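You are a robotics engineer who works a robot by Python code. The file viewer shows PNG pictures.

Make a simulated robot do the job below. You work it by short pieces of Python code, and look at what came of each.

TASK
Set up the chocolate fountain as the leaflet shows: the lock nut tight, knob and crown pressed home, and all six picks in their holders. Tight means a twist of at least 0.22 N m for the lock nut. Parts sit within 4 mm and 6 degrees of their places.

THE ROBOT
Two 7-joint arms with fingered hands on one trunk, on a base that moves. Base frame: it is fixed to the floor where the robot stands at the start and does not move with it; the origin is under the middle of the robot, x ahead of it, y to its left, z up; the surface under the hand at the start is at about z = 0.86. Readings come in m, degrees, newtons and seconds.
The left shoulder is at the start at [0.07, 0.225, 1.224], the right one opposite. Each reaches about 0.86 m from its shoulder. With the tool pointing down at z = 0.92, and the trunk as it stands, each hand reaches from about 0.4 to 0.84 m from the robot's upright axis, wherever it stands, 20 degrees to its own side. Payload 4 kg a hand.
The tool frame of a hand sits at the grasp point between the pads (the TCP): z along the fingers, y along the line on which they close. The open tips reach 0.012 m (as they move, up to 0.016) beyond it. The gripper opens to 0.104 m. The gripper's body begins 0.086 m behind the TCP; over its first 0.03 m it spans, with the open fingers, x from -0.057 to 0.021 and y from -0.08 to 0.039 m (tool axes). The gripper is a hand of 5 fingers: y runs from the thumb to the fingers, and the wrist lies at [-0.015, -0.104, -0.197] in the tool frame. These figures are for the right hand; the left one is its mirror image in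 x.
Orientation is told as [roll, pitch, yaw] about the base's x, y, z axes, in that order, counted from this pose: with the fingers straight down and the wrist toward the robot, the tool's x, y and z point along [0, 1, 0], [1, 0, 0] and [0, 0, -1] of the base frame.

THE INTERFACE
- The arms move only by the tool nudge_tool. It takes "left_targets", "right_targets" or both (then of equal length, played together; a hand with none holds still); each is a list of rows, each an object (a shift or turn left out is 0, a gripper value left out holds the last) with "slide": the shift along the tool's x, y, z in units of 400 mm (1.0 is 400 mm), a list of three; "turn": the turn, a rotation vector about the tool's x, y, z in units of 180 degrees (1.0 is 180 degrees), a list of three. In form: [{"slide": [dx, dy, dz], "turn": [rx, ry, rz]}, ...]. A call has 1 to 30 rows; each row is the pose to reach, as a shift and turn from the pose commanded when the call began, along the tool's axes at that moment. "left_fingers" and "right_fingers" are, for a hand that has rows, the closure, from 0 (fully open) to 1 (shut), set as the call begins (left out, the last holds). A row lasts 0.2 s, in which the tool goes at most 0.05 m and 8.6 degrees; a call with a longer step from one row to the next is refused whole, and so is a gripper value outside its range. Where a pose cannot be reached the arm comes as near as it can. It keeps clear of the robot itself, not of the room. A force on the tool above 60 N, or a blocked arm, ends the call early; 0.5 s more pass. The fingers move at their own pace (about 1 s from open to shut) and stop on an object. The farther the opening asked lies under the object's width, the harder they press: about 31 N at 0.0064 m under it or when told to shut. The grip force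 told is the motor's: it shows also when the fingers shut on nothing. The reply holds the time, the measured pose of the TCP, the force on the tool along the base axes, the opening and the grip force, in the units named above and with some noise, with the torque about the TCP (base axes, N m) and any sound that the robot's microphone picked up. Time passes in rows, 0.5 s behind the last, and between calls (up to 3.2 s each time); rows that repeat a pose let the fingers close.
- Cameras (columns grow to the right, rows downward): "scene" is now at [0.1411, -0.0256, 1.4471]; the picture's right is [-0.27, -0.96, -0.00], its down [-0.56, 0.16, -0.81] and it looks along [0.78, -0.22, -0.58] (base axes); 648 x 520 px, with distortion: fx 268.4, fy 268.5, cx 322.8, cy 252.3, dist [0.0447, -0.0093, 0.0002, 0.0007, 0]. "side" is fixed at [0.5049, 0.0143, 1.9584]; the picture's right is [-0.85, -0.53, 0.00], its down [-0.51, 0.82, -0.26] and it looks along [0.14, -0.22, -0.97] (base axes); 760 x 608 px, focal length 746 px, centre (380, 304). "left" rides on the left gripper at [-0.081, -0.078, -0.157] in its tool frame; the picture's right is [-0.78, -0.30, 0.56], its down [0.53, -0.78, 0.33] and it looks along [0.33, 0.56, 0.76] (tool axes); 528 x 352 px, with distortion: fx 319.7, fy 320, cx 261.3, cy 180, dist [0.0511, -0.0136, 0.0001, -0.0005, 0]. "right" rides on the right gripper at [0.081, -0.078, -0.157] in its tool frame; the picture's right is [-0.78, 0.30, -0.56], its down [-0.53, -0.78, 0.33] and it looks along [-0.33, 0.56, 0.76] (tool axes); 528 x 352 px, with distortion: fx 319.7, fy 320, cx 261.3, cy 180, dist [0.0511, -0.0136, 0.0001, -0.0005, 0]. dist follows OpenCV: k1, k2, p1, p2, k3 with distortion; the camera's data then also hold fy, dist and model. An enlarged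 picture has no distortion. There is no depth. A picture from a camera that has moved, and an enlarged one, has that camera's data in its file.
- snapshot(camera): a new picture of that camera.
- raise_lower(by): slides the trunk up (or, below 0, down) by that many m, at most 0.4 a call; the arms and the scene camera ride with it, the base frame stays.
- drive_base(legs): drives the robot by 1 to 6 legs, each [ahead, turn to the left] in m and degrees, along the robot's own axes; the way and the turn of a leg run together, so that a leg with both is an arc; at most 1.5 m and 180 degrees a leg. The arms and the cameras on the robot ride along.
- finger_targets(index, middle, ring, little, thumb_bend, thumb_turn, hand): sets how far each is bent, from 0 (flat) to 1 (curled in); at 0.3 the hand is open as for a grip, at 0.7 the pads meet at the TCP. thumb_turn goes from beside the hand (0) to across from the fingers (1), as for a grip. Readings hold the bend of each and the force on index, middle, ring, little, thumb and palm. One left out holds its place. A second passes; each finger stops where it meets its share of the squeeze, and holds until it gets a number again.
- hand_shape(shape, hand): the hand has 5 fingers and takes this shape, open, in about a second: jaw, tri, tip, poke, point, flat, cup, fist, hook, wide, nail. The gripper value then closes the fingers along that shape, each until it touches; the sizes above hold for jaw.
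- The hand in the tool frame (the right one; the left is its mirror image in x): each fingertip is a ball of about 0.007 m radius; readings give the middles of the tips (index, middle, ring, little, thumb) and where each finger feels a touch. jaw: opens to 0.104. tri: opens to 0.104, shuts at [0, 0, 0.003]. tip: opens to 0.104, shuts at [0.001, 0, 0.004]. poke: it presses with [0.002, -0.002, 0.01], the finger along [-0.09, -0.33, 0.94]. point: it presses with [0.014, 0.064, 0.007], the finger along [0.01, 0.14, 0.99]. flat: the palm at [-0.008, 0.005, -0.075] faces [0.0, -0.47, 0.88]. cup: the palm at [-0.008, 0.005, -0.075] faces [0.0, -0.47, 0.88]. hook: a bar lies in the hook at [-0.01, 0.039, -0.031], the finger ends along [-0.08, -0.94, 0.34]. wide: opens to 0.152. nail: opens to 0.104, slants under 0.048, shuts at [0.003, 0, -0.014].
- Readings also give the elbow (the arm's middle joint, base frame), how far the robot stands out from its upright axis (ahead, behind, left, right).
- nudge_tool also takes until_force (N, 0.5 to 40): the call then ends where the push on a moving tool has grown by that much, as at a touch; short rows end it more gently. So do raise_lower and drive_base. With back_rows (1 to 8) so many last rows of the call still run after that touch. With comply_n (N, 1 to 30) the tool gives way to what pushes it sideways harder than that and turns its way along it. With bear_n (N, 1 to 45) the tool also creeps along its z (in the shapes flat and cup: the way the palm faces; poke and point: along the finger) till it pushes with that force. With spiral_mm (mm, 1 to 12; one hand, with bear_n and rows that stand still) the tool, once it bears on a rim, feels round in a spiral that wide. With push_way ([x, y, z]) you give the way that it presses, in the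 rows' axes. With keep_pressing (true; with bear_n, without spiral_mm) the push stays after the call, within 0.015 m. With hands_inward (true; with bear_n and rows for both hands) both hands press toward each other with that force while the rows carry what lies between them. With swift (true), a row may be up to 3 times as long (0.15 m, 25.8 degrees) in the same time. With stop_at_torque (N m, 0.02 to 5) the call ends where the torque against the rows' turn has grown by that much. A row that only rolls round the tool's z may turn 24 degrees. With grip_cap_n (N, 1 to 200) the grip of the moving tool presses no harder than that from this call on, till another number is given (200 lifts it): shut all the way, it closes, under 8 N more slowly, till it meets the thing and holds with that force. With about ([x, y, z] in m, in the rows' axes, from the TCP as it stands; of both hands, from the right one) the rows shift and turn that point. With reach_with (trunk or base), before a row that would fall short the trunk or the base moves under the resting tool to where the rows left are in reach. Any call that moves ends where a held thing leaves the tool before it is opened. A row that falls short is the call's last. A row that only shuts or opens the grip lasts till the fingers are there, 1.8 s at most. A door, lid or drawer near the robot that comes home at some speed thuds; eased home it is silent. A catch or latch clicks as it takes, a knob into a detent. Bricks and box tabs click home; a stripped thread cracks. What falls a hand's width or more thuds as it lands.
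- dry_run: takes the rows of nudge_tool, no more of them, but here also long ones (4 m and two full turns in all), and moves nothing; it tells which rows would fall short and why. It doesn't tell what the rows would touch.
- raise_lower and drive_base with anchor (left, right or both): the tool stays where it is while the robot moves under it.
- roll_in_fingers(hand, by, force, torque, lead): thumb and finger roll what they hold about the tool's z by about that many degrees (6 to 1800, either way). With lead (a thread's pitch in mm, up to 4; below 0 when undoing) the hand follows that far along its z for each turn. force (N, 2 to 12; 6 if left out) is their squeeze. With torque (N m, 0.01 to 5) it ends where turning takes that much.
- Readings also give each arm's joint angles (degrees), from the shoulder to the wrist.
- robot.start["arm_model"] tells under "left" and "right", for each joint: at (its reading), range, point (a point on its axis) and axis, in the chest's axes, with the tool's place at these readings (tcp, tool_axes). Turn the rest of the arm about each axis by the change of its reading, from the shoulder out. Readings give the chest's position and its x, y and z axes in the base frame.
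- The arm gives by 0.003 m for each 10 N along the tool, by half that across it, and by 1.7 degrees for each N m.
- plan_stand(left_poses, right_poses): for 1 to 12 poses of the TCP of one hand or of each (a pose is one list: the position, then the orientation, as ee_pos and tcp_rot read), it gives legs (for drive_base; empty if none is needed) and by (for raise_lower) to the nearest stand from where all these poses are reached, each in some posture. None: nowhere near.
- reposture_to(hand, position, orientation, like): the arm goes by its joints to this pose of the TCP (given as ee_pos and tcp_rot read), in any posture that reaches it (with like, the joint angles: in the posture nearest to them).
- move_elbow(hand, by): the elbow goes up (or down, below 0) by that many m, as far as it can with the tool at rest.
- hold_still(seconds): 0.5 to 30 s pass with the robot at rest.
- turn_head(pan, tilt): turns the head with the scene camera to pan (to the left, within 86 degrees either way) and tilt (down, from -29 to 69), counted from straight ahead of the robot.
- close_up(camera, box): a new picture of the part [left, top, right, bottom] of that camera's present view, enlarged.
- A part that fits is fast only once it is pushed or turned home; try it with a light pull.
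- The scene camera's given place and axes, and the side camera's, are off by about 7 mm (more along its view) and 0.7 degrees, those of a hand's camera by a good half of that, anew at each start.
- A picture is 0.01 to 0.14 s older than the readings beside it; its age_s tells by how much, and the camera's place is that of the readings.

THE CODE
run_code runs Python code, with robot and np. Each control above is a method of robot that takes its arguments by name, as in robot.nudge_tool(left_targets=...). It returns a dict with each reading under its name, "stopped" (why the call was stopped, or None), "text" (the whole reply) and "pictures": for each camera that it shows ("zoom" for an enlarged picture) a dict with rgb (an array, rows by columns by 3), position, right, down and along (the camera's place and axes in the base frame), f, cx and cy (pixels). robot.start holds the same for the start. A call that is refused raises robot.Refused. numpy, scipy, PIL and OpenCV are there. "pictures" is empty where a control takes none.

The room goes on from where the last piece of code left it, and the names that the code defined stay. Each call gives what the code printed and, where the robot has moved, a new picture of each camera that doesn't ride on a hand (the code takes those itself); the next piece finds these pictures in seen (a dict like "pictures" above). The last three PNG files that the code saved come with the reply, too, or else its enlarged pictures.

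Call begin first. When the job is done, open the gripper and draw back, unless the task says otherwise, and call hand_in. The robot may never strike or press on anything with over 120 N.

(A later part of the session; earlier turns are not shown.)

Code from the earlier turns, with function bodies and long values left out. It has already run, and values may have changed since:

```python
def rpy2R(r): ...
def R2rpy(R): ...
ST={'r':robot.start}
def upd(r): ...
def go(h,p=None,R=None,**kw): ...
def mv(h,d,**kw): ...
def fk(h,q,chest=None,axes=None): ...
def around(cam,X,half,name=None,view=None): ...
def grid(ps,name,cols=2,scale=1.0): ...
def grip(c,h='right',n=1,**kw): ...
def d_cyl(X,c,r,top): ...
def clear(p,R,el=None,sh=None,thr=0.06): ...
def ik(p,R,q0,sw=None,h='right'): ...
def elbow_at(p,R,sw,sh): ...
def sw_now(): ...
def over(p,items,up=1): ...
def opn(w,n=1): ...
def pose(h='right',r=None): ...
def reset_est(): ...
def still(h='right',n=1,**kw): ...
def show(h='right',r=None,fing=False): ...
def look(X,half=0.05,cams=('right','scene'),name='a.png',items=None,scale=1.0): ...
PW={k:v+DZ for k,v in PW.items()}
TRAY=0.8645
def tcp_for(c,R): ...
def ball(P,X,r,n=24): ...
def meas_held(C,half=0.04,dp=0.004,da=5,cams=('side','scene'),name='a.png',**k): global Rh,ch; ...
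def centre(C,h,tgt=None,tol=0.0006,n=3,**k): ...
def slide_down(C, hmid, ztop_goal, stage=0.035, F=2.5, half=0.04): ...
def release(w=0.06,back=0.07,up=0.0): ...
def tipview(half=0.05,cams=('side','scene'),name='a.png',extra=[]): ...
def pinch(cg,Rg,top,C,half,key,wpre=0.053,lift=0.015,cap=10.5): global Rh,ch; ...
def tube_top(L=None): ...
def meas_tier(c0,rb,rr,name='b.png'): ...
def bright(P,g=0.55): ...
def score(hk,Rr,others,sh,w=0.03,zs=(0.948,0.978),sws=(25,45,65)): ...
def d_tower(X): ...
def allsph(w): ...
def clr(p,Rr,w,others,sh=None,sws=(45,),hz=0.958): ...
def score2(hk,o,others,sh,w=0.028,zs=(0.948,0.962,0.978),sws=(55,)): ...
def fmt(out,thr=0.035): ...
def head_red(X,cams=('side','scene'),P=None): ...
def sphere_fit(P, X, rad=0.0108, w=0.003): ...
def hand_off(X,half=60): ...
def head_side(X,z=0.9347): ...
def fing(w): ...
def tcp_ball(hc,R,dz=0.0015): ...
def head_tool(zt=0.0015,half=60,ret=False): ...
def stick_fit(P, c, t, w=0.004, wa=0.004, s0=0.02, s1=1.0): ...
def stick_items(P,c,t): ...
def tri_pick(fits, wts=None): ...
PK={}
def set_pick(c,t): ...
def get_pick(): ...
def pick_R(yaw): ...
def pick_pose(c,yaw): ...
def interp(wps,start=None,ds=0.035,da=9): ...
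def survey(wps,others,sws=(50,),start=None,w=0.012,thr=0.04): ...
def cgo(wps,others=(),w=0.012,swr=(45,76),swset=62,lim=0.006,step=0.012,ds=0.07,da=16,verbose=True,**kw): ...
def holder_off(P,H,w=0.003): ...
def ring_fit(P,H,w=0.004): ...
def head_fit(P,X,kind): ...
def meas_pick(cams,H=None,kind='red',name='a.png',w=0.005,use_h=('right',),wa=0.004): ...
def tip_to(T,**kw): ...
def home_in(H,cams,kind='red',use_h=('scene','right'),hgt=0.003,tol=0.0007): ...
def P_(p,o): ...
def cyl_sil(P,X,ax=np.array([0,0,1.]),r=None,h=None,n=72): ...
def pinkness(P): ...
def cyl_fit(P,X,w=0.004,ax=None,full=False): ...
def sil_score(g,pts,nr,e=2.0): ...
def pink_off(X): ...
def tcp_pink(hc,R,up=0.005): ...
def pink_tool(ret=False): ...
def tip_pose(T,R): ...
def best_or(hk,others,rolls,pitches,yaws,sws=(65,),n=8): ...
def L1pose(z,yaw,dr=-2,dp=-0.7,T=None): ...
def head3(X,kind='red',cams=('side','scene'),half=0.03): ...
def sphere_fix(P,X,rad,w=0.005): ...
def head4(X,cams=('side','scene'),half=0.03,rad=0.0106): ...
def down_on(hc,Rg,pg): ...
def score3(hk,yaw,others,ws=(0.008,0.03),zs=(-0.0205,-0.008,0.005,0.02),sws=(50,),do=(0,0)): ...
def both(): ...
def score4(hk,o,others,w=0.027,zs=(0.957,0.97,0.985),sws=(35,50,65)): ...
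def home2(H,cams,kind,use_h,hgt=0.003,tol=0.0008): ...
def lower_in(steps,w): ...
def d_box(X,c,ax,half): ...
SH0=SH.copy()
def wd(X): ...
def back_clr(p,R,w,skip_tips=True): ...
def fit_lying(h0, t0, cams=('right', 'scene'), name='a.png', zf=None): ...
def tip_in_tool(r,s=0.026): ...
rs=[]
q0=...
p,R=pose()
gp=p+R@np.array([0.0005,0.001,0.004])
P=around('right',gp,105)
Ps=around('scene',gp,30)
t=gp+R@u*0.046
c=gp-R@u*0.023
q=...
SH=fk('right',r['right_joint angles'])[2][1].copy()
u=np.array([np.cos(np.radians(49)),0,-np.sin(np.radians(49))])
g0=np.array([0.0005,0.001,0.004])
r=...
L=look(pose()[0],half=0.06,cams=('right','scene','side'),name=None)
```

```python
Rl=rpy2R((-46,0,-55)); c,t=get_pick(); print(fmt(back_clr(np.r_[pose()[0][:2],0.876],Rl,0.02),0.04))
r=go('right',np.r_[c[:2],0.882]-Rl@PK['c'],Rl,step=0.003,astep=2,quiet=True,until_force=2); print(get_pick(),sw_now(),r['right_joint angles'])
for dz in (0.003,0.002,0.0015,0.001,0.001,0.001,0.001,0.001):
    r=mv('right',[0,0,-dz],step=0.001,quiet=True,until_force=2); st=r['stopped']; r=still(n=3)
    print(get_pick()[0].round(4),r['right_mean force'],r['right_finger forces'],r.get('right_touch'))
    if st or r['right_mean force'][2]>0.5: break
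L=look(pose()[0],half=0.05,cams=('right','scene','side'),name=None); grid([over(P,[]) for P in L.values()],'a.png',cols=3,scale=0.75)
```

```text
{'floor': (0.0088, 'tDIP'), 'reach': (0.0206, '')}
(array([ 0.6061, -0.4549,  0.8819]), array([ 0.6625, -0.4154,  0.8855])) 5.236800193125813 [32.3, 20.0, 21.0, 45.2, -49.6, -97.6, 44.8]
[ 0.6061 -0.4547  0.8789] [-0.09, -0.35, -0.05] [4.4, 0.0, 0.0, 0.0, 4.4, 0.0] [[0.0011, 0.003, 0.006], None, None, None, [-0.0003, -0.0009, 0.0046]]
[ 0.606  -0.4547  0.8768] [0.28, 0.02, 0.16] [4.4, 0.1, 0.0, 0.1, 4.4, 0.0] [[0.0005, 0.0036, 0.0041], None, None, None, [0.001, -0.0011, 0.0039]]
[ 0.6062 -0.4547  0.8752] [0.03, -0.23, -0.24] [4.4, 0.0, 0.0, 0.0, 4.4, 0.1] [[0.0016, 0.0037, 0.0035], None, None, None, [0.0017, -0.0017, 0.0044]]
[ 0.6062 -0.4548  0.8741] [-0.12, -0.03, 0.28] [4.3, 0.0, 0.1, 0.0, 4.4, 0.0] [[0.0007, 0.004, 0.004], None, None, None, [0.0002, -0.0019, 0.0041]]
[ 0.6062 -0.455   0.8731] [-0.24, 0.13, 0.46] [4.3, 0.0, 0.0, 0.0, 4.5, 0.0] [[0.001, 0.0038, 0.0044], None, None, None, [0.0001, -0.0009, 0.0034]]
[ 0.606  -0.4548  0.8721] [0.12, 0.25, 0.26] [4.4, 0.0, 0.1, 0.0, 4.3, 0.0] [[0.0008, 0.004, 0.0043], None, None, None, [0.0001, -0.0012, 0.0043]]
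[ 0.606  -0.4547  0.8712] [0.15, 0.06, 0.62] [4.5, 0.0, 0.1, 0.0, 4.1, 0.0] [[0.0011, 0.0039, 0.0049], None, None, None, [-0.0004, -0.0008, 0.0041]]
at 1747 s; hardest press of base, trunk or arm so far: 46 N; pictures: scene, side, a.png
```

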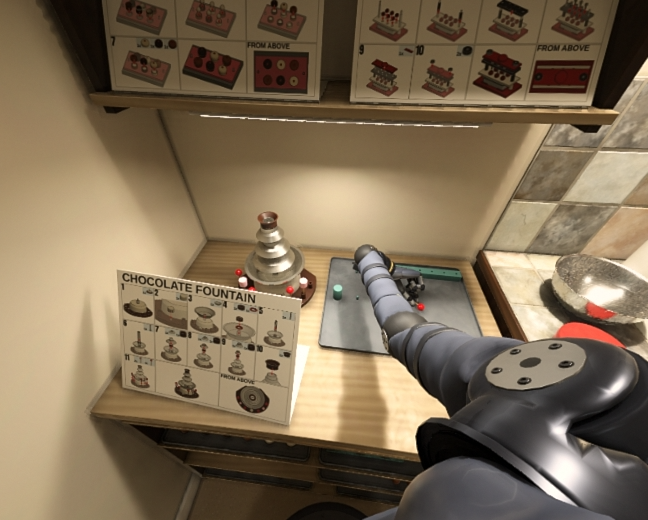

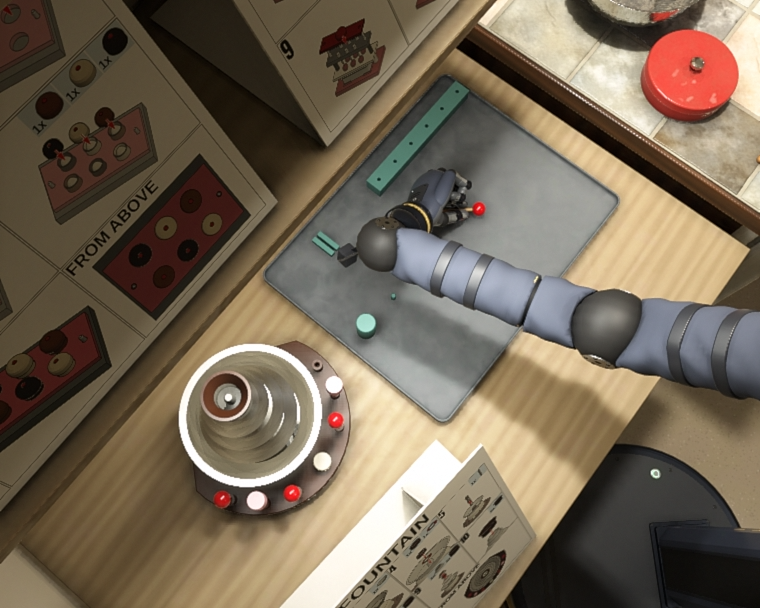

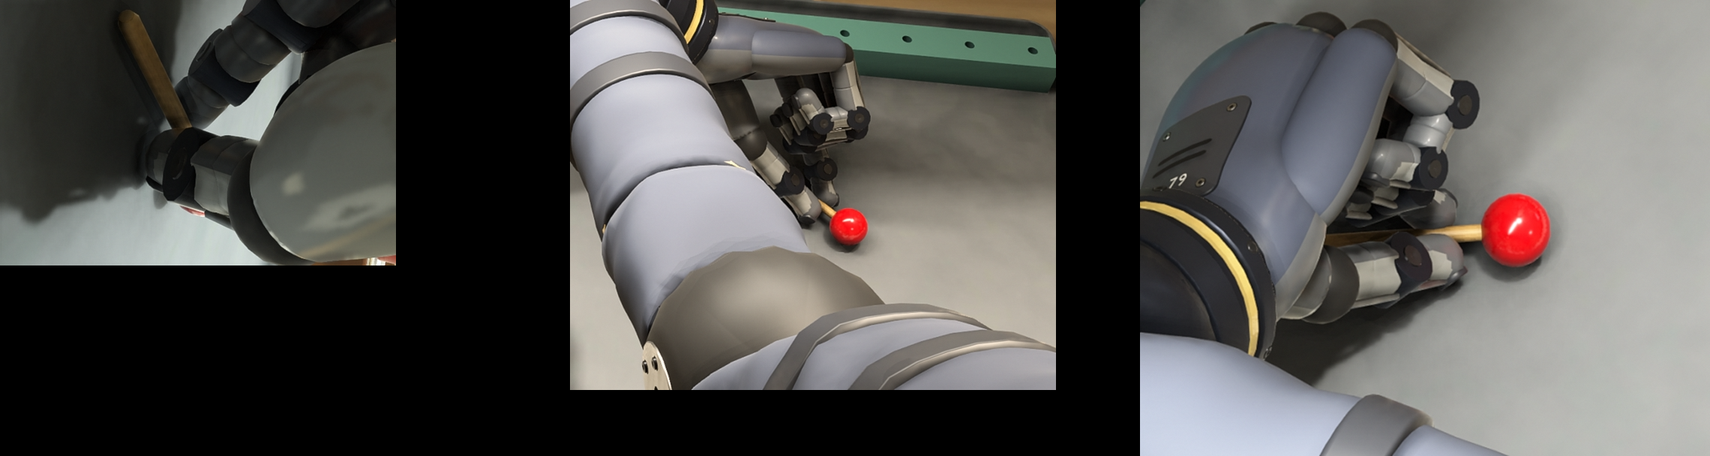

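```python
mv('right',[0,0,0.0005],step=0.001,quiet=True); opn(0.014,n=8); show(fing=True)
mv('right',[0,0,0.045],step=0.005,quiet=True)
for p_,R_ in interp([P_((0.63,-0.44,0.94),(-36,0,-10)),P_((0.63,-0.44,0.95),(-36,0,30))],da=15):
    r=go('right',p_,R_,step=0.01,astep=4,quiet=True); print(pose()[0].round(3),round(sw_now()),r['stopped'])
h0=np.array([0.603,-0.4535,0.875]); t0_=h0+0.0685*np.array([np.cos(np.radians(37)),np.sin(np.radians(37)),0])-[0,0,0.008]
L=look((h0+t0_)/2,half=0.07,cams=('right','scene','side'),name=None); grid([over(P,stick_items(P,h0,t0_)) for P in L.values()],'a.png',cols=3,scale=0.75)
```

```text
t=1749.9 p=[0.6262, -0.44, 0.8772] est=[ 0.6263 -0.4393  0.8761] rot=[-45.8, 0.0, -54.9] F=[0.6, 0.2, 0.3] T=[0.01, -0.03, 0.03] w=0.0169 g=0.1
   ff [0.0, 0.0, 0.0, 0.0, 0.1, 0.1] tips [[0.001, 0.0147, 0.0044], [-0.009, -0.0033, -0.048], [-0.0003, -0.0147, 0.0039]]
   >> right_mean force: [-0.17, 0.02, 0.11]
[ 0.627 -0.44   0.926] 9 None
[ 0.628 -0.44   0.931] 12 None
[ 0.629 -0.44   0.935] 16 None
[ 0.63 -0.44  0.94] 19 None
[ 0.63  -0.44   0.943] 27 None
[ 0.63  -0.44   0.947] 35 None
[ 0.63 -0.44  0.95] 45 None
at 1762 s; hardest press of base, trunk or arm so far: 46 N; pictures: scene, side, a.png
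```

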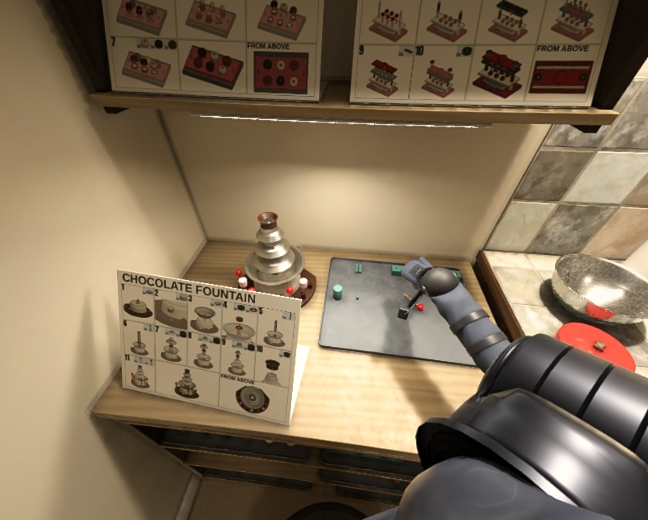

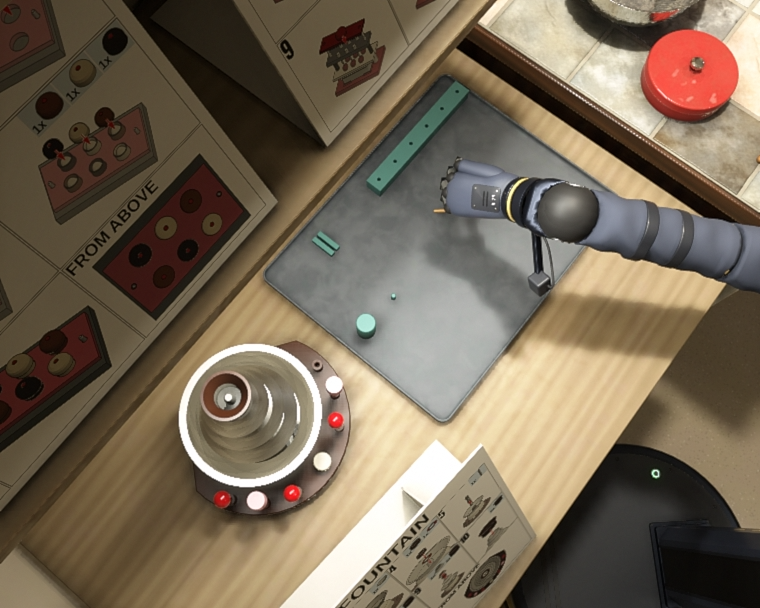

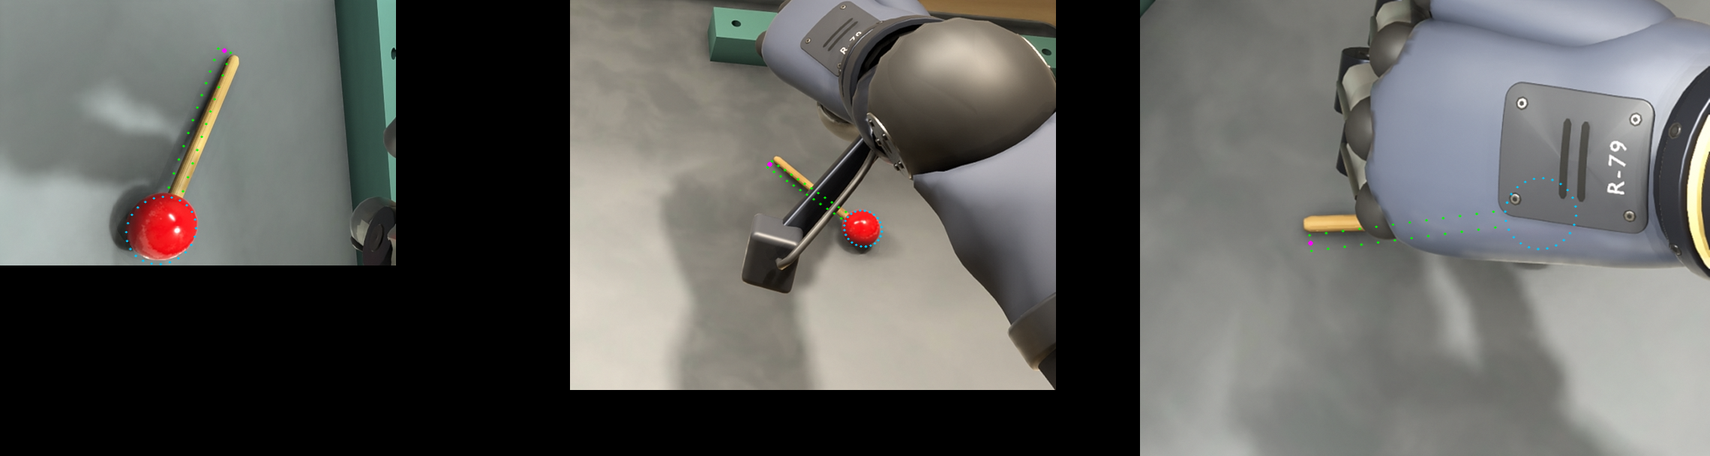

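```python
h2,t2=fit_lying(h0+[0.001,0,0],t0_+[0.004,-0.004,0],cams=('right','scene','side'),zf=TRAY,name=None)
d2=(t2-h2)/np.linalg.norm(t2-h2); Y2=np.degrees(np.arctan2(d2[1],d2[0]))+90
R2_=rpy2R((-45,0,Y2)); g=h2+d2*0.026; g[2]=TRAY+0.008; pf=g-R2_@np.array([0.0005,0,0.003])
W=[P_((0.625,-0.44,0.94),(-38,0,75)),(pf+[0,0,0.04],R2_)]
q=ST['r']['right_joint angles']
for p_,R_ in interp(W+[(pf,R2_)],da=14):
    q,e=ik(p_,R_,q,sw=55); print(p_.round(3),R2rpy(R_).round(0),q.round(0),round(e,3),fmt(back_clr(p_,R_,0.012),0.04),clear(p_,R_,elbow_at(p_,R_,40,SH)[0],SH,0.05))
```

```text
head [ 0.6032 -0.4522  0.875 ] tip [ 0.662  -0.4171  0.867 ] heading 30.8 q 2.59
[ 0.629 -0.44   0.948] [-36.  -0.  41.] [-26.  36.  29. 106.  22. -48. -23.] 0.0 {} {}
[ 0.628 -0.44   0.945] [-37.  -0.  52.] [-28.  35.  33. 104.  39. -43. -46.] 0.0 {} {}
[ 0.626 -0.44   0.943] [-38.  -0.  64.] [-28.  35.  37. 100.  57. -43. -70.] 0.0 {} {}
[ 0.625 -0.44   0.94 ] [-38.   0.  75.] [-28.  36.  39.  95.  73. -48. -91.] 0.0 {} {}
[ 0.625 -0.44   0.934] [-40.  -1.  86.] [ -26.   37.   40.   89.   86.  -54. -111.] 0.0 {} {}
[ 0.624 -0.44   0.927] [-42.  -1.  98.] [ -23.   40.   39.   81.   95.  -63. -127.] 0.0 {} {}
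[ 0.624 -0.44   0.921] [-43.  -1. 109.] [ -19.   43.   37.   71.  100.  -72. -142.] 0.0 {} {}
[ 0.624 -0.44   0.915] [-45.   0. 121.] [ -13.   46.   33.   60.  103.  -82. -155.] 0.0 {} {}
[ 0.624 -0.44   0.895] [-45.   0. 121.] [ -11.   46.   31.   56.  102.  -81. -158.] 0.0 {'floor': (0.0279, 'tDIP')} {'counter': (0.045, 'thumbmid')}
[ 0.624 -0.44   0.875] [-45.   0. 121.] [  -8.   45.   28.   52.  102.  -81. -162.] 0.0 {'floor': (0.0079, 'tDIP'), 'reach': (0.0395, '')} {'counter': (0.025, 'thumbmid')}
at 1762 s; hardest press of base, trunk or arm so far: 46 N; pictures: 2842_zoom.png, 2844_zoom.png, 2846_zoom.png
```

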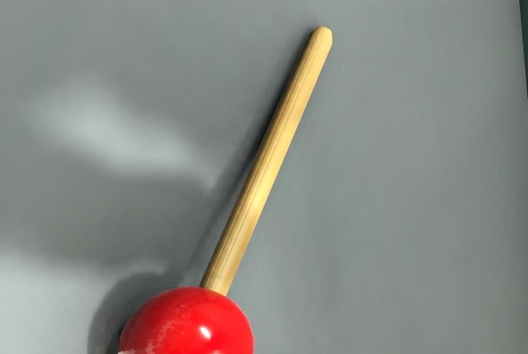

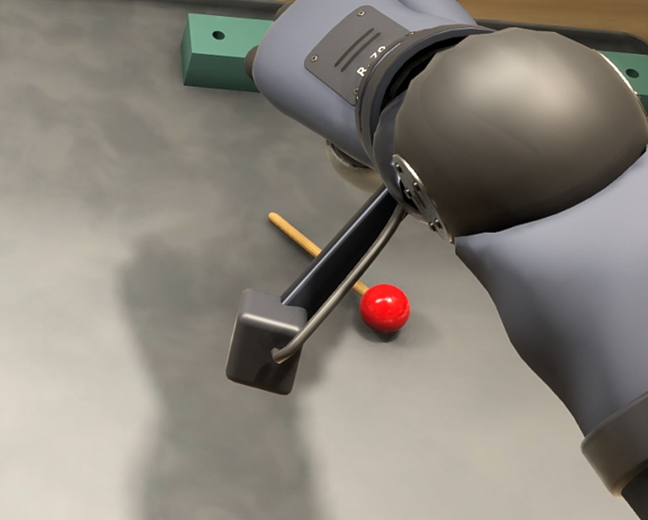

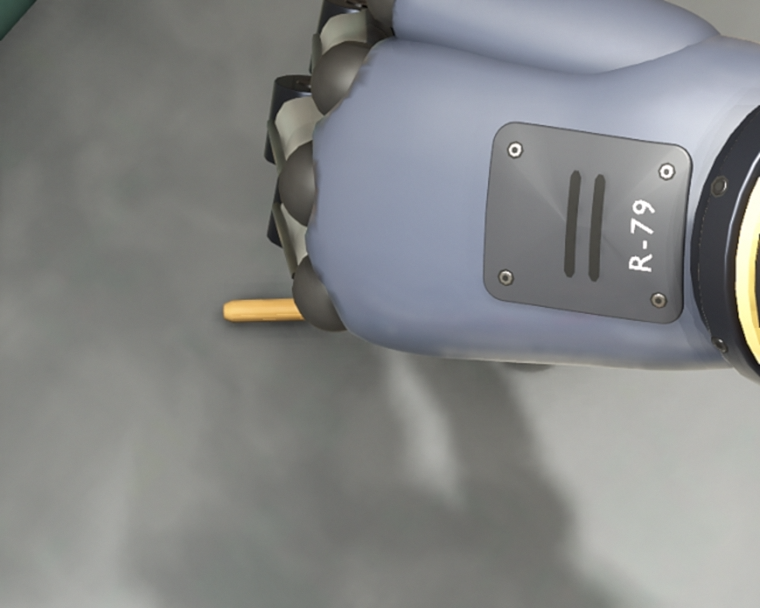

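```python
R2_=rpy2R((-45,0,118)); pf=g-R2_@np.array([0.0005,0,0.003])
for p_,R_ in interp([W[0],(pf+[0,0,0.04],R2_)],da=14):
    r=go('right',p_,R_,step=0.01,astep=4,quiet=True,until_force=5); print(pose()[0].round(3),round(sw_now()),r['stopped'],r['right_joint angles'])
    if r['stopped'] or 'out of reach' in r['text'] or 'leant' in r['text']: show(); break
r=go('right',pf+[0,0,0.014],R2_,step=0.005,quiet=True,until_force=2); show(fing=True)
h3,t3=fit_lying(h2,t2,cams=('right',),zf=TRAY,name=None)
p,R=pose(); T=np.array(ST['r']['right_fingertips'])
L=look(g,half=0.05,cams=('right','scene','side'),name=None); grid([over(P,stick_items(P,h2,t2)+[ball(P,p+R@T[0],0.007),ball(P,p+R@T[4],0.007)]) for P in L.values()],'a.png',cols=3,scale=0.85)
```

```text
[ 0.629 -0.44   0.948] 55 None [-26.3, 36.3, 28.9, 106.5, 22.1, -48.0, -23.2]
[ 0.628 -0.44   0.945] 68 None [-34.5, 43.5, 29.1, 104.1, 36.6, -37.0, -32.7]
[ 0.626 -0.44   0.942] 85 None [-45.3, 54.1, 27.9, 100.4, 55.3, -23.0, -45.3]
[ 0.625 -0.44   0.94 ] 100 None [-55.0, 63.2, 27.9, 95.5, 100.5, -13.7, -87.8]
[ 0.625 -0.44   0.934] 85 None [-42.7, 53.9, 29.2, 89.1, 110.0, -32.1, -114.6]
[ 0.624 -0.44   0.928] 79 None [-35.8, 51.5, 29.4, 81.6, 115.2, -45.8, -130.9]
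[ 0.624 -0.44   0.921] 77 None [-29.7, 52.4, 26.9, 73.0, 119.3, -57.7, -144.7]
[ 0.624 -0.44   0.915] 75 None [-21.8, 54.0, 22.6, 63.1, 120.2, -69.4, -156.1]
t=1773.5 p=[0.625, -0.4415, 0.8898] est=[ 0.6239 -0.44    0.8891] rot=[-45.0, 0.0, 118.0] F=[0.2, 0.0, 0.4] T=[0.03, -0.03, 0.0] w=0.0169 g=0.0
   ff [0.0, 0.0, 0.0, 0.0, 0.0, 0.0] tips [[0.001, 0.0147, 0.0044], [-0.009, -0.0033, -0.048], [-0.0003, -0.0147, 0.0039]]
head [ 0.6018 -0.4547  0.875 ] tip [ 0.6612 -0.4206  0.867 ] heading 29.9 q 1.41
at 1774 s; hardest press of base, trunk or arm so far: 46 N; pictures: scene, side, a.png
```

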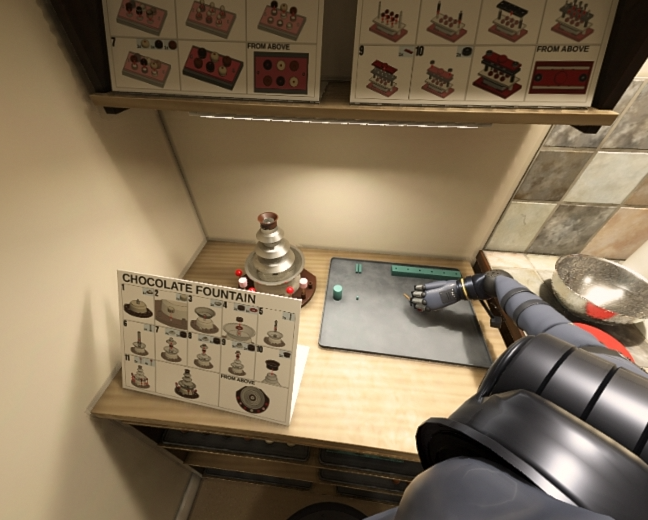

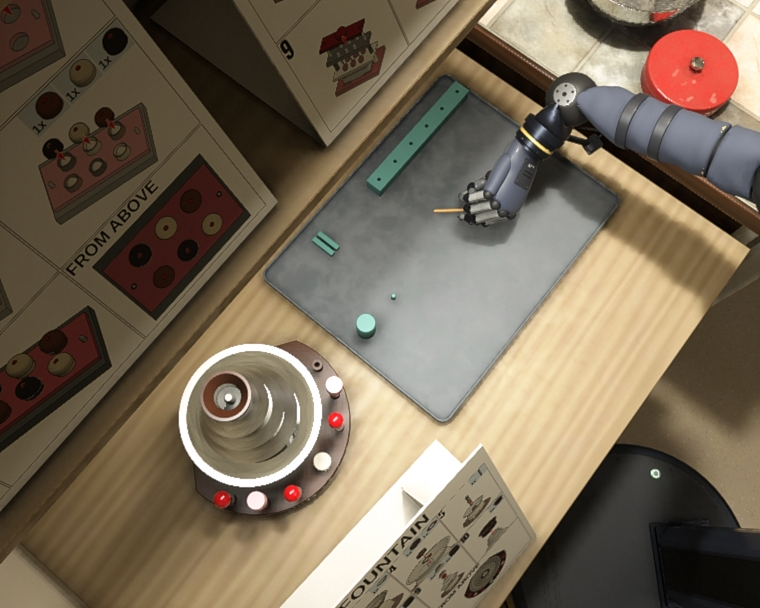

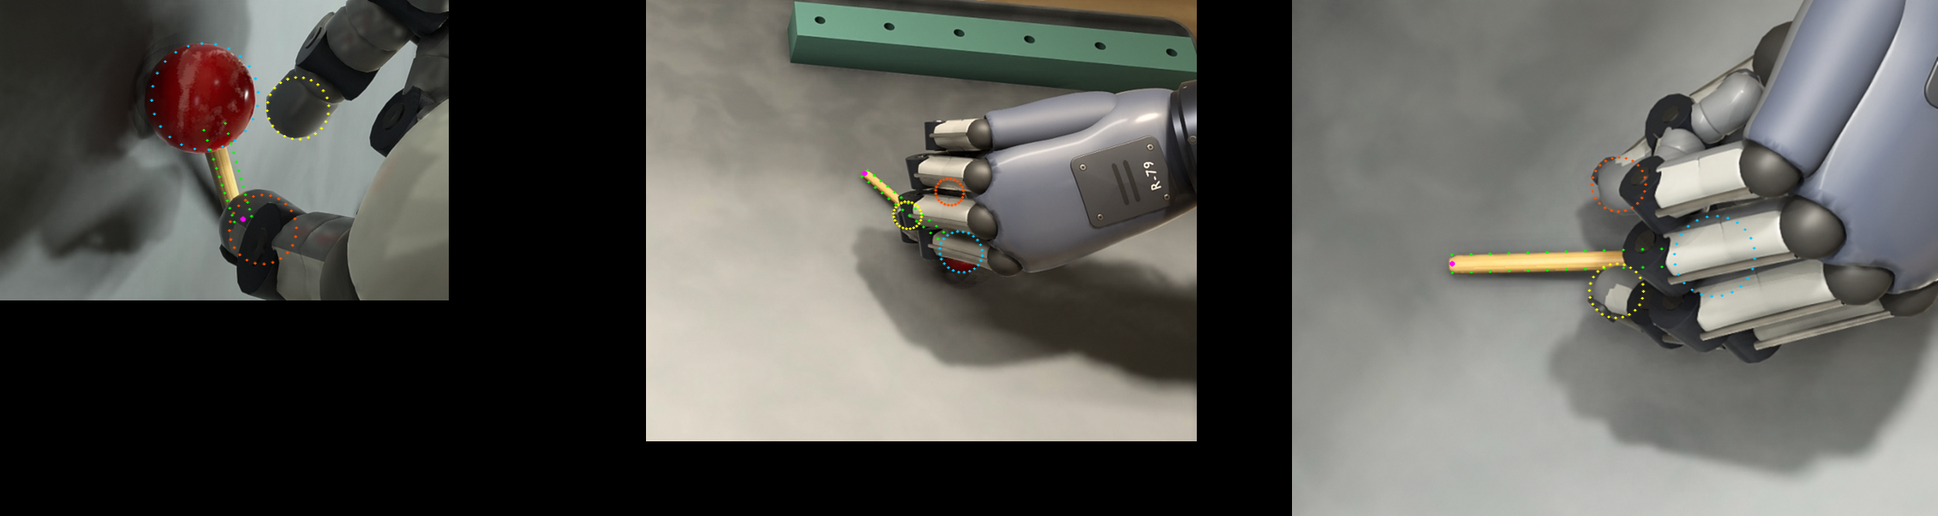

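```python
for dz in (0.006,0.004,0.002,0.0015,0.001,0.001,0.001,0.001):
    r=mv('right',[0,0,-dz],step=0.001,quiet=True,until_force=2); st=r['stopped']; r=still(n=3); p,R=pose()
    print(p.round(4),r['right_mean force'],r['right_finger forces'],r.get('right_touch'),[ (p+R@np.array(x)).round(4) for x in (r.get('right_touch') or []) if x])
    if st or np.linalg.norm(r['right_mean force'])>0.8 or max(r['right_finger forces'])>0.5: break
L=look(g,half=0.04,cams=('right','side'))
```

```text
[ 0.6238 -0.4401  0.883 ] [0.17, -0.18, -0.27] [0.1, 0.0, 0.0, 0.0, 0.0, 0.0] None []
[ 0.6239 -0.44    0.879 ] [0.15, -0.01, 0.43] [0.0, 0.0, 0.1, 0.0, 0.0, 0.0] None []
[ 0.6239 -0.4399  0.8771] [-0.35, -0.07, -0.1] [0.0, 0.0, 0.0, 0.0, 0.0, 0.1] None []
[ 0.6239 -0.44    0.8756] [0.15, -0.13, 0.27] [0.0, 0.0, 0.0, 0.1, 0.0, 0.1] None []
[ 0.6239 -0.4401  0.8746] [-0.1, 0.14, 1.66] [2.4, 0.0, 0.0, 0.0, 0.1, 0.1] [[0.0044, 0.0135, 0.0122], None, None, None, None] [array([ 0.6225, -0.4256,  0.8629])]
at 1783 s; hardest press of base, trunk or arm so far: 46 N; pictures: scene, side, a.png
```

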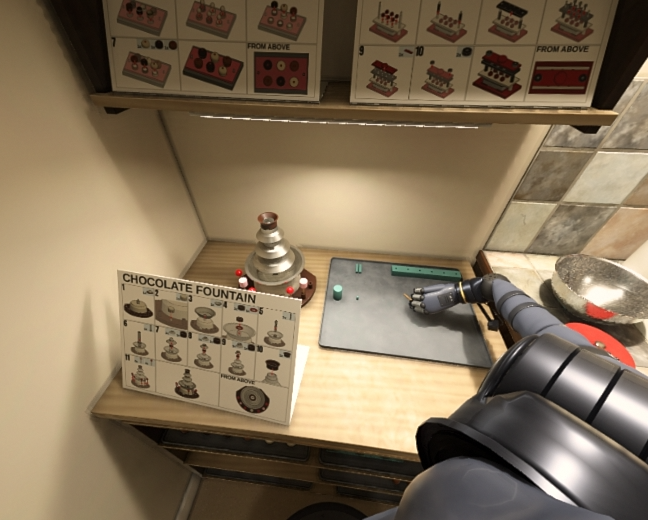

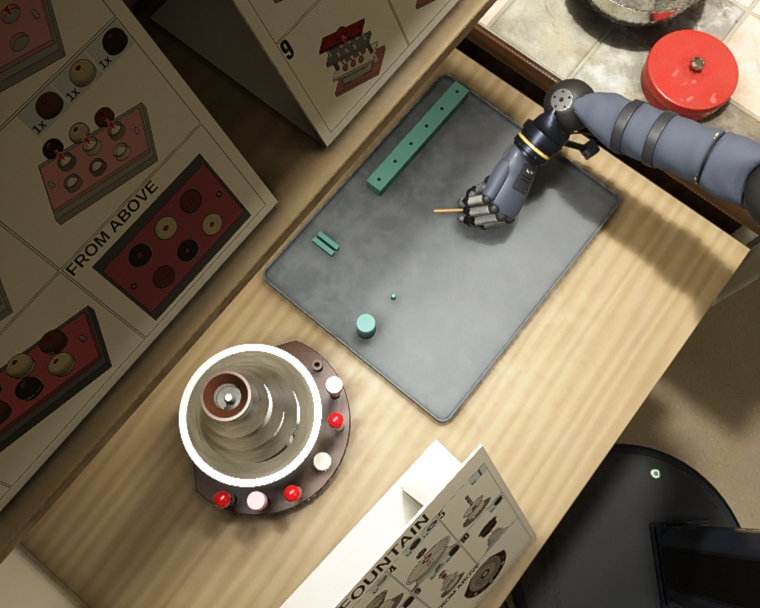

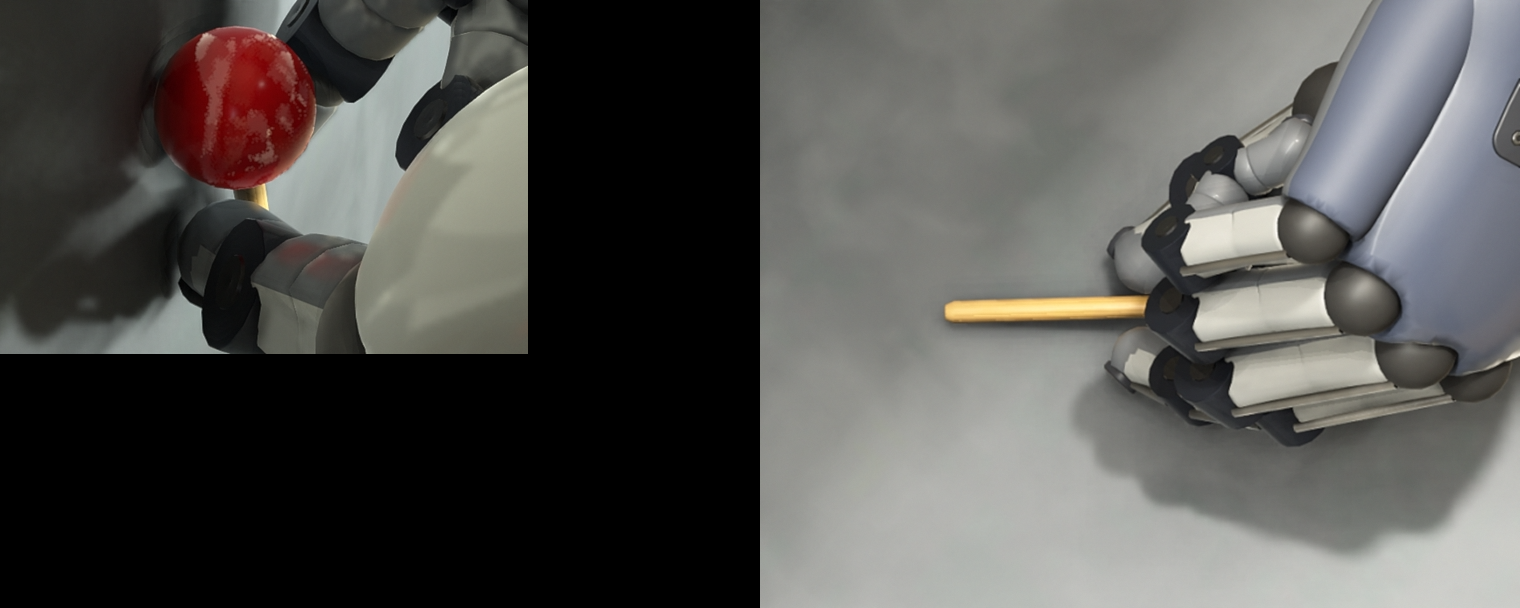

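```python
mv('right',[0,0,0.0015],step=0.001,quiet=True); mv('right',-0.003*d2*[1,1,0],step=0.001,quiet=True,until_force=2); r=mv('right',[0,0,-0.0013],step=0.0007,quiet=True,until_force=2); r=still(n=3); show(fing=True)
r=grip(1.0,n=5,grip_cap_n=4); show(fing=True)
r=mv('right',[0,0,0.005],step=0.001,quiet=True); r=still(n=15); show(fing=True)
L=look(g,half=0.04,cams=('right','side'))
```

```text
t=1786.4 p=[0.6218, -0.4418, 0.8748] est=[ 0.6215 -0.4417  0.8748] rot=[-45.0, -0.1, 117.9] F=[0.3, 0.0, 0.8] T=[0.0, 0.0, -0.02] w=0.0143 g=0.1
   ff [0.1, 0.1, 0.1, 0.0, 0.2, 0.0] tips [[0.0001, 0.0151, 0.0038], [-0.0086, -0.004, -0.0467], [-0.0002, -0.0156, 0.0033]]
   >> right_mean force: [0.17, -0.2, 0.13]
t=1787.8 p=[0.6216, -0.4419, 0.8753] est=[ 0.6215 -0.4417  0.8748] rot=[-45.0, -0.1, 117.9] F=[-0.7, -0.1, 1.0] T=[0.0, 0.02, -0.03] w=0.0 g=3.0
   ff [4.1, 0.0, 0.0, 0.0, 3.7, 0.0] tips [[0.0008, 0.0062, 0.0046], [-0.0081, -0.0043, -0.0518], [-0.0005, -0.0097, 0.0027]]
   >> right_mean force: [-0.23, 0.11, 1.35] | right_touch: [[0.0013, 0.0011, 0.0046], -, -, -, [0.001, -0.0038, 0.0041]]
t=1792.8 p=[0.6201, -0.442, 0.8786] est=[ 0.6213 -0.4417  0.8796] rot=[-45.0, -0.1, 117.9] F=[0.7, -0.6, 0.2] T=[-0.02, -0.06, -0.01] w=0.0 g=3.1
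   ff [4.6, 0.1, 0.0, 0.0, 4.4, 0.0] tips [[0.0018, 0.0048, 0.0049], [-0.0079, -0.0038, -0.0537], [-0.0005, -0.0097, 0.0027]]
   >> right_mean force: [-0.02, 0.07, -0.12] | right_touch: [[0.0022, -0.0003, 0.005], -, -, -, [0.0, -0.0044, 0.0033]]
at 1793 s; hardest press of base, trunk or arm so far: 46 N; pictures: scene, side, a.png
```

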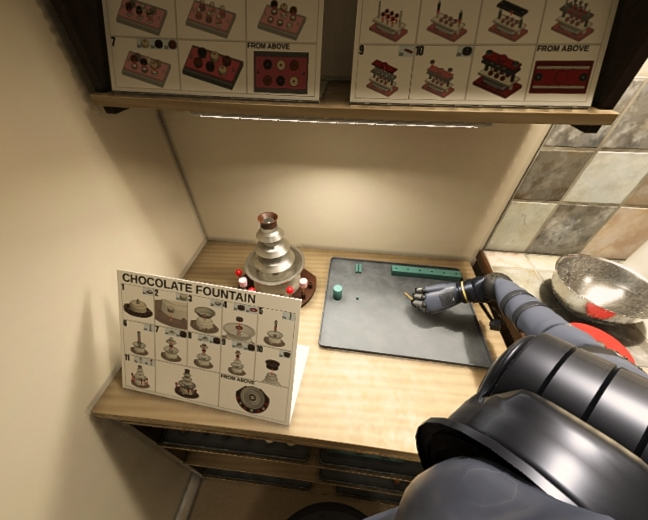

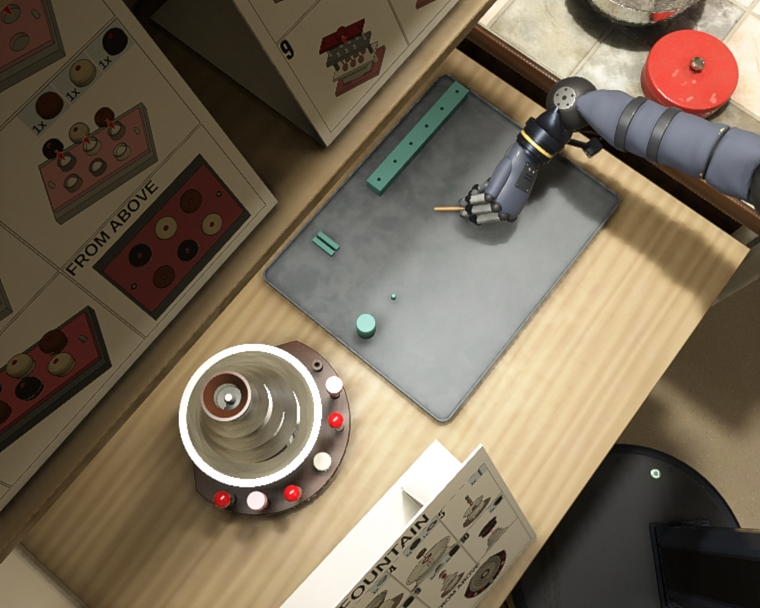

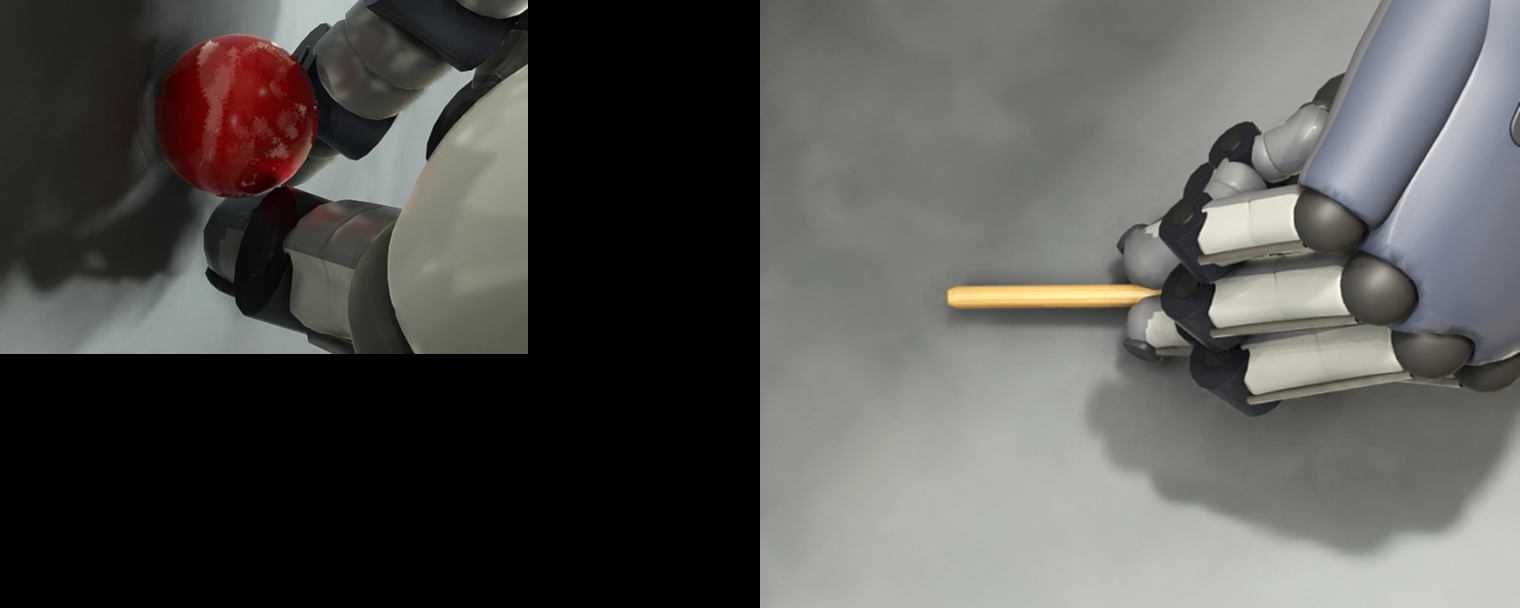

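```python
c_,t_=tip_in_tool(38.3,0.026); PK['c']=c_+[0.0005,-0.003,0]; PK['t']=t_+[0.0005,-0.003,0]; PK.pop('bias',None); PK['held']=True
W=[P_((0.62,-0.44,0.90),(-40,0,112)),P_((0.63,-0.44,0.925),(-12,0,75)),P_((0.64,-0.43,0.94),(12,0,35)),P_((0.65,-0.40,0.945),(38,0,-10))]
q=ST['r']['right_joint angles']
for p_,R_ in interp(W,da=14):
    q,e=ik(p_,R_,q,sw=55); print(p_.round(3),R2rpy(R_).round(0),q.round(0),round(e,3),(p_+R_@PK['t'])[2].round(3),fmt(back_clr(p_,R_,0.004),0.04),clear(p_,R_,elbow_at(p_,R_,40,SH)[0],SH,0.05))
```

```text
[ 0.62 -0.44  0.9 ] [-40.  -0. 112.] [ -16.   44.   34.   66.   98.  -75. -143.] 0.0 0.888 {'floor': (0.0335, 'tDIP')} {}
[ 0.622 -0.44   0.906] [-33.  -2. 103.] [ -17.   44.   34.   71.   95.  -72. -128.] 0.0 0.889 {'floor': (0.04, 'tDIP')} {}
[ 0.625 -0.44   0.913] [-26.  -2.  94.] [ -17.   45.   34.   74.   90.  -70. -112.] 0.0 0.89 {} {}
[ 0.628 -0.44   0.919] [-19.  -2.  84.] [-16.  46.  33.  76.  86. -69. -96.] 0.0 0.891 {} {}
[ 0.63  -0.44   0.925] [-12.   0.  75.] [-14.  48.  31.  76.  81. -69. -81.] 0.0 0.893 {} {}
[ 0.633 -0.438  0.929] [-6. -2. 65.] [-14.  48.  31.  76.  81. -68. -70.] 0.0 0.894 {} {}
[ 0.635 -0.435  0.932] [ 0. -2. 55.] [-13.  48.  31.  76.  80. -67. -58.] 0.0 0.895 {} {}
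[ 0.638 -0.432  0.936] [ 6. -2. 45.] [-13.  49.  31.  75.  80. -66. -46.] 0.0 0.896 {} {}
[ 0.64 -0.43  0.94] [12.  0. 35.] [-13.  49.  31.  75.  78. -65. -34.] 0.0 0.898 {} {}
[ 0.643 -0.422  0.941] [18. -2. 24.] [-16.  47.  32.  77.  79. -60. -23.] 0.0 0.897 {} {}
[ 0.645 -0.415  0.942] [25. -3. 12.] [-18.  45.  34.  80.  78. -54. -11.] 0.0 0.897 {} {}
[ 0.648 -0.408  0.944] [32. -2.  1.] [-20.  42.  34.  83.  75. -49.   3.] 0.0 0.898 {} {}
[ 0.65  -0.4    0.945] [ 38.   0. -10.] [-22.  40.  34.  87.  70. -43.  19.] 0.0 0.899 {} {}
at 1793 s; hardest press of base, trunk or arm so far: 46 N; pictures: none, as the robot has not moved
```

```python
for p_,R_ in interp(W,da=14):
    r=go('right',p_,R_,step=0.008,astep=3,quiet=True); print(pose()[0].round(3),round(sw_now()),r['stopped'],r['right_finger forces'][::4],r['right_joint angles'])
    if r['stopped'] or 'out of reach' in r['text'] or 'leant' in r['text']: show(); break
show(fing=True)
L=look(pose()[0]-[0,0,0.01],half=0.05,cams=('right','scene','side'),name=None); grid([over(P,stick_items(P,*get_pick())) for P in L.values()],'a.png',cols=3,scale=0.85)
```

```text
[ 0.62 -0.44  0.9 ] 77 None [4.7, 4.5] [-23.9, 54.2, 20.9, 66.2, 118.8, -63.1, -148.0]
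[ 0.623 -0.44   0.906] 81 None [4.6, 4.4] [-27.2, 56.6, 20.8, 71.0, 117.1, -56.8, -132.1]
[ 0.625 -0.44   0.913] 86 None [4.6, 4.4] [-29.8, 60.7, 18.9, 73.8, 117.2, -51.3, -117.2]
[ 0.627 -0.44   0.919] 90 None [4.5, 4.3] [-31.4, 65.0, 17.0, 75.8, 115.9, -47.2, -100.9]
[ 0.63  -0.44   0.925] 96 None [4.5, 4.3] [-32.3, 70.1, 13.5, 76.6, 115.9, -43.5, -86.1]
[ 0.632 -0.438  0.929] 98 None [4.5, 4.4] [-31.8, 71.5, 12.0, 75.8, 117.1, -41.8, -74.4]
[ 0.635 -0.435  0.933] 101 None [4.4, 4.4] [-33.4, 73.7, 11.4, 75.8, 120.2, -39.1, -63.8]
[ 0.637 -0.433  0.936] 102 None [4.5, 4.5] [-33.4, 75.0, 10.1, 75.1, 122.0, -37.3, -52.9]
[ 0.64 -0.43  0.94] 107 None [4.5, 4.4] [-36.4, 77.9, 9.5, 75.6, 125.4, -33.8, -42.0]
[ 0.642 -0.422  0.941] 106 None [4.5, 4.3] [-40.0, 75.5, 13.1, 77.5, 127.0, -28.7, -33.2]
[ 0.645 -0.415  0.943] 107 None [4.5, 4.2] [-45.0, 74.4, 16.1, 80.7, 128.1, -21.0, -22.6]
[ 0.648 -0.408  0.944] 109 None [4.4, 4.3] [-47.8, 73.8, 16.2, 83.6, 130.6, -12.9, -13.0]
[ 0.65  -0.4    0.945] 114 None [4.3, 4.3] [-52.6, 75.8, 15.6, 87.4, 134.9, -2.5, -3.0]
t=1812.0 p=[0.6488, -0.4008, 0.9453] est=[ 0.6498 -0.4002  0.9451] rot=[37.9, 0.3, -9.7] F=[-0.4, 0.3, -0.6] T=[-0.01, 0.04, 0.0] w=0.0 g=3.3
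   ff [4.3, 0.0, 0.0, 0.1, 4.3, 0.1] tips [[0.0018, 0.0048, 0.0049], [-0.0079, -0.0038, -0.0537], [-0.0005, -0.0097, 0.0027]]
   >> right_touch: [[0.0022, -0.0003, 0.0051], -, -, -, [0.0019, -0.0053, 0.005]]
at 1812 s; hardest press of base, trunk or arm so far: 46 N; pictures: scene, side, a.png
```

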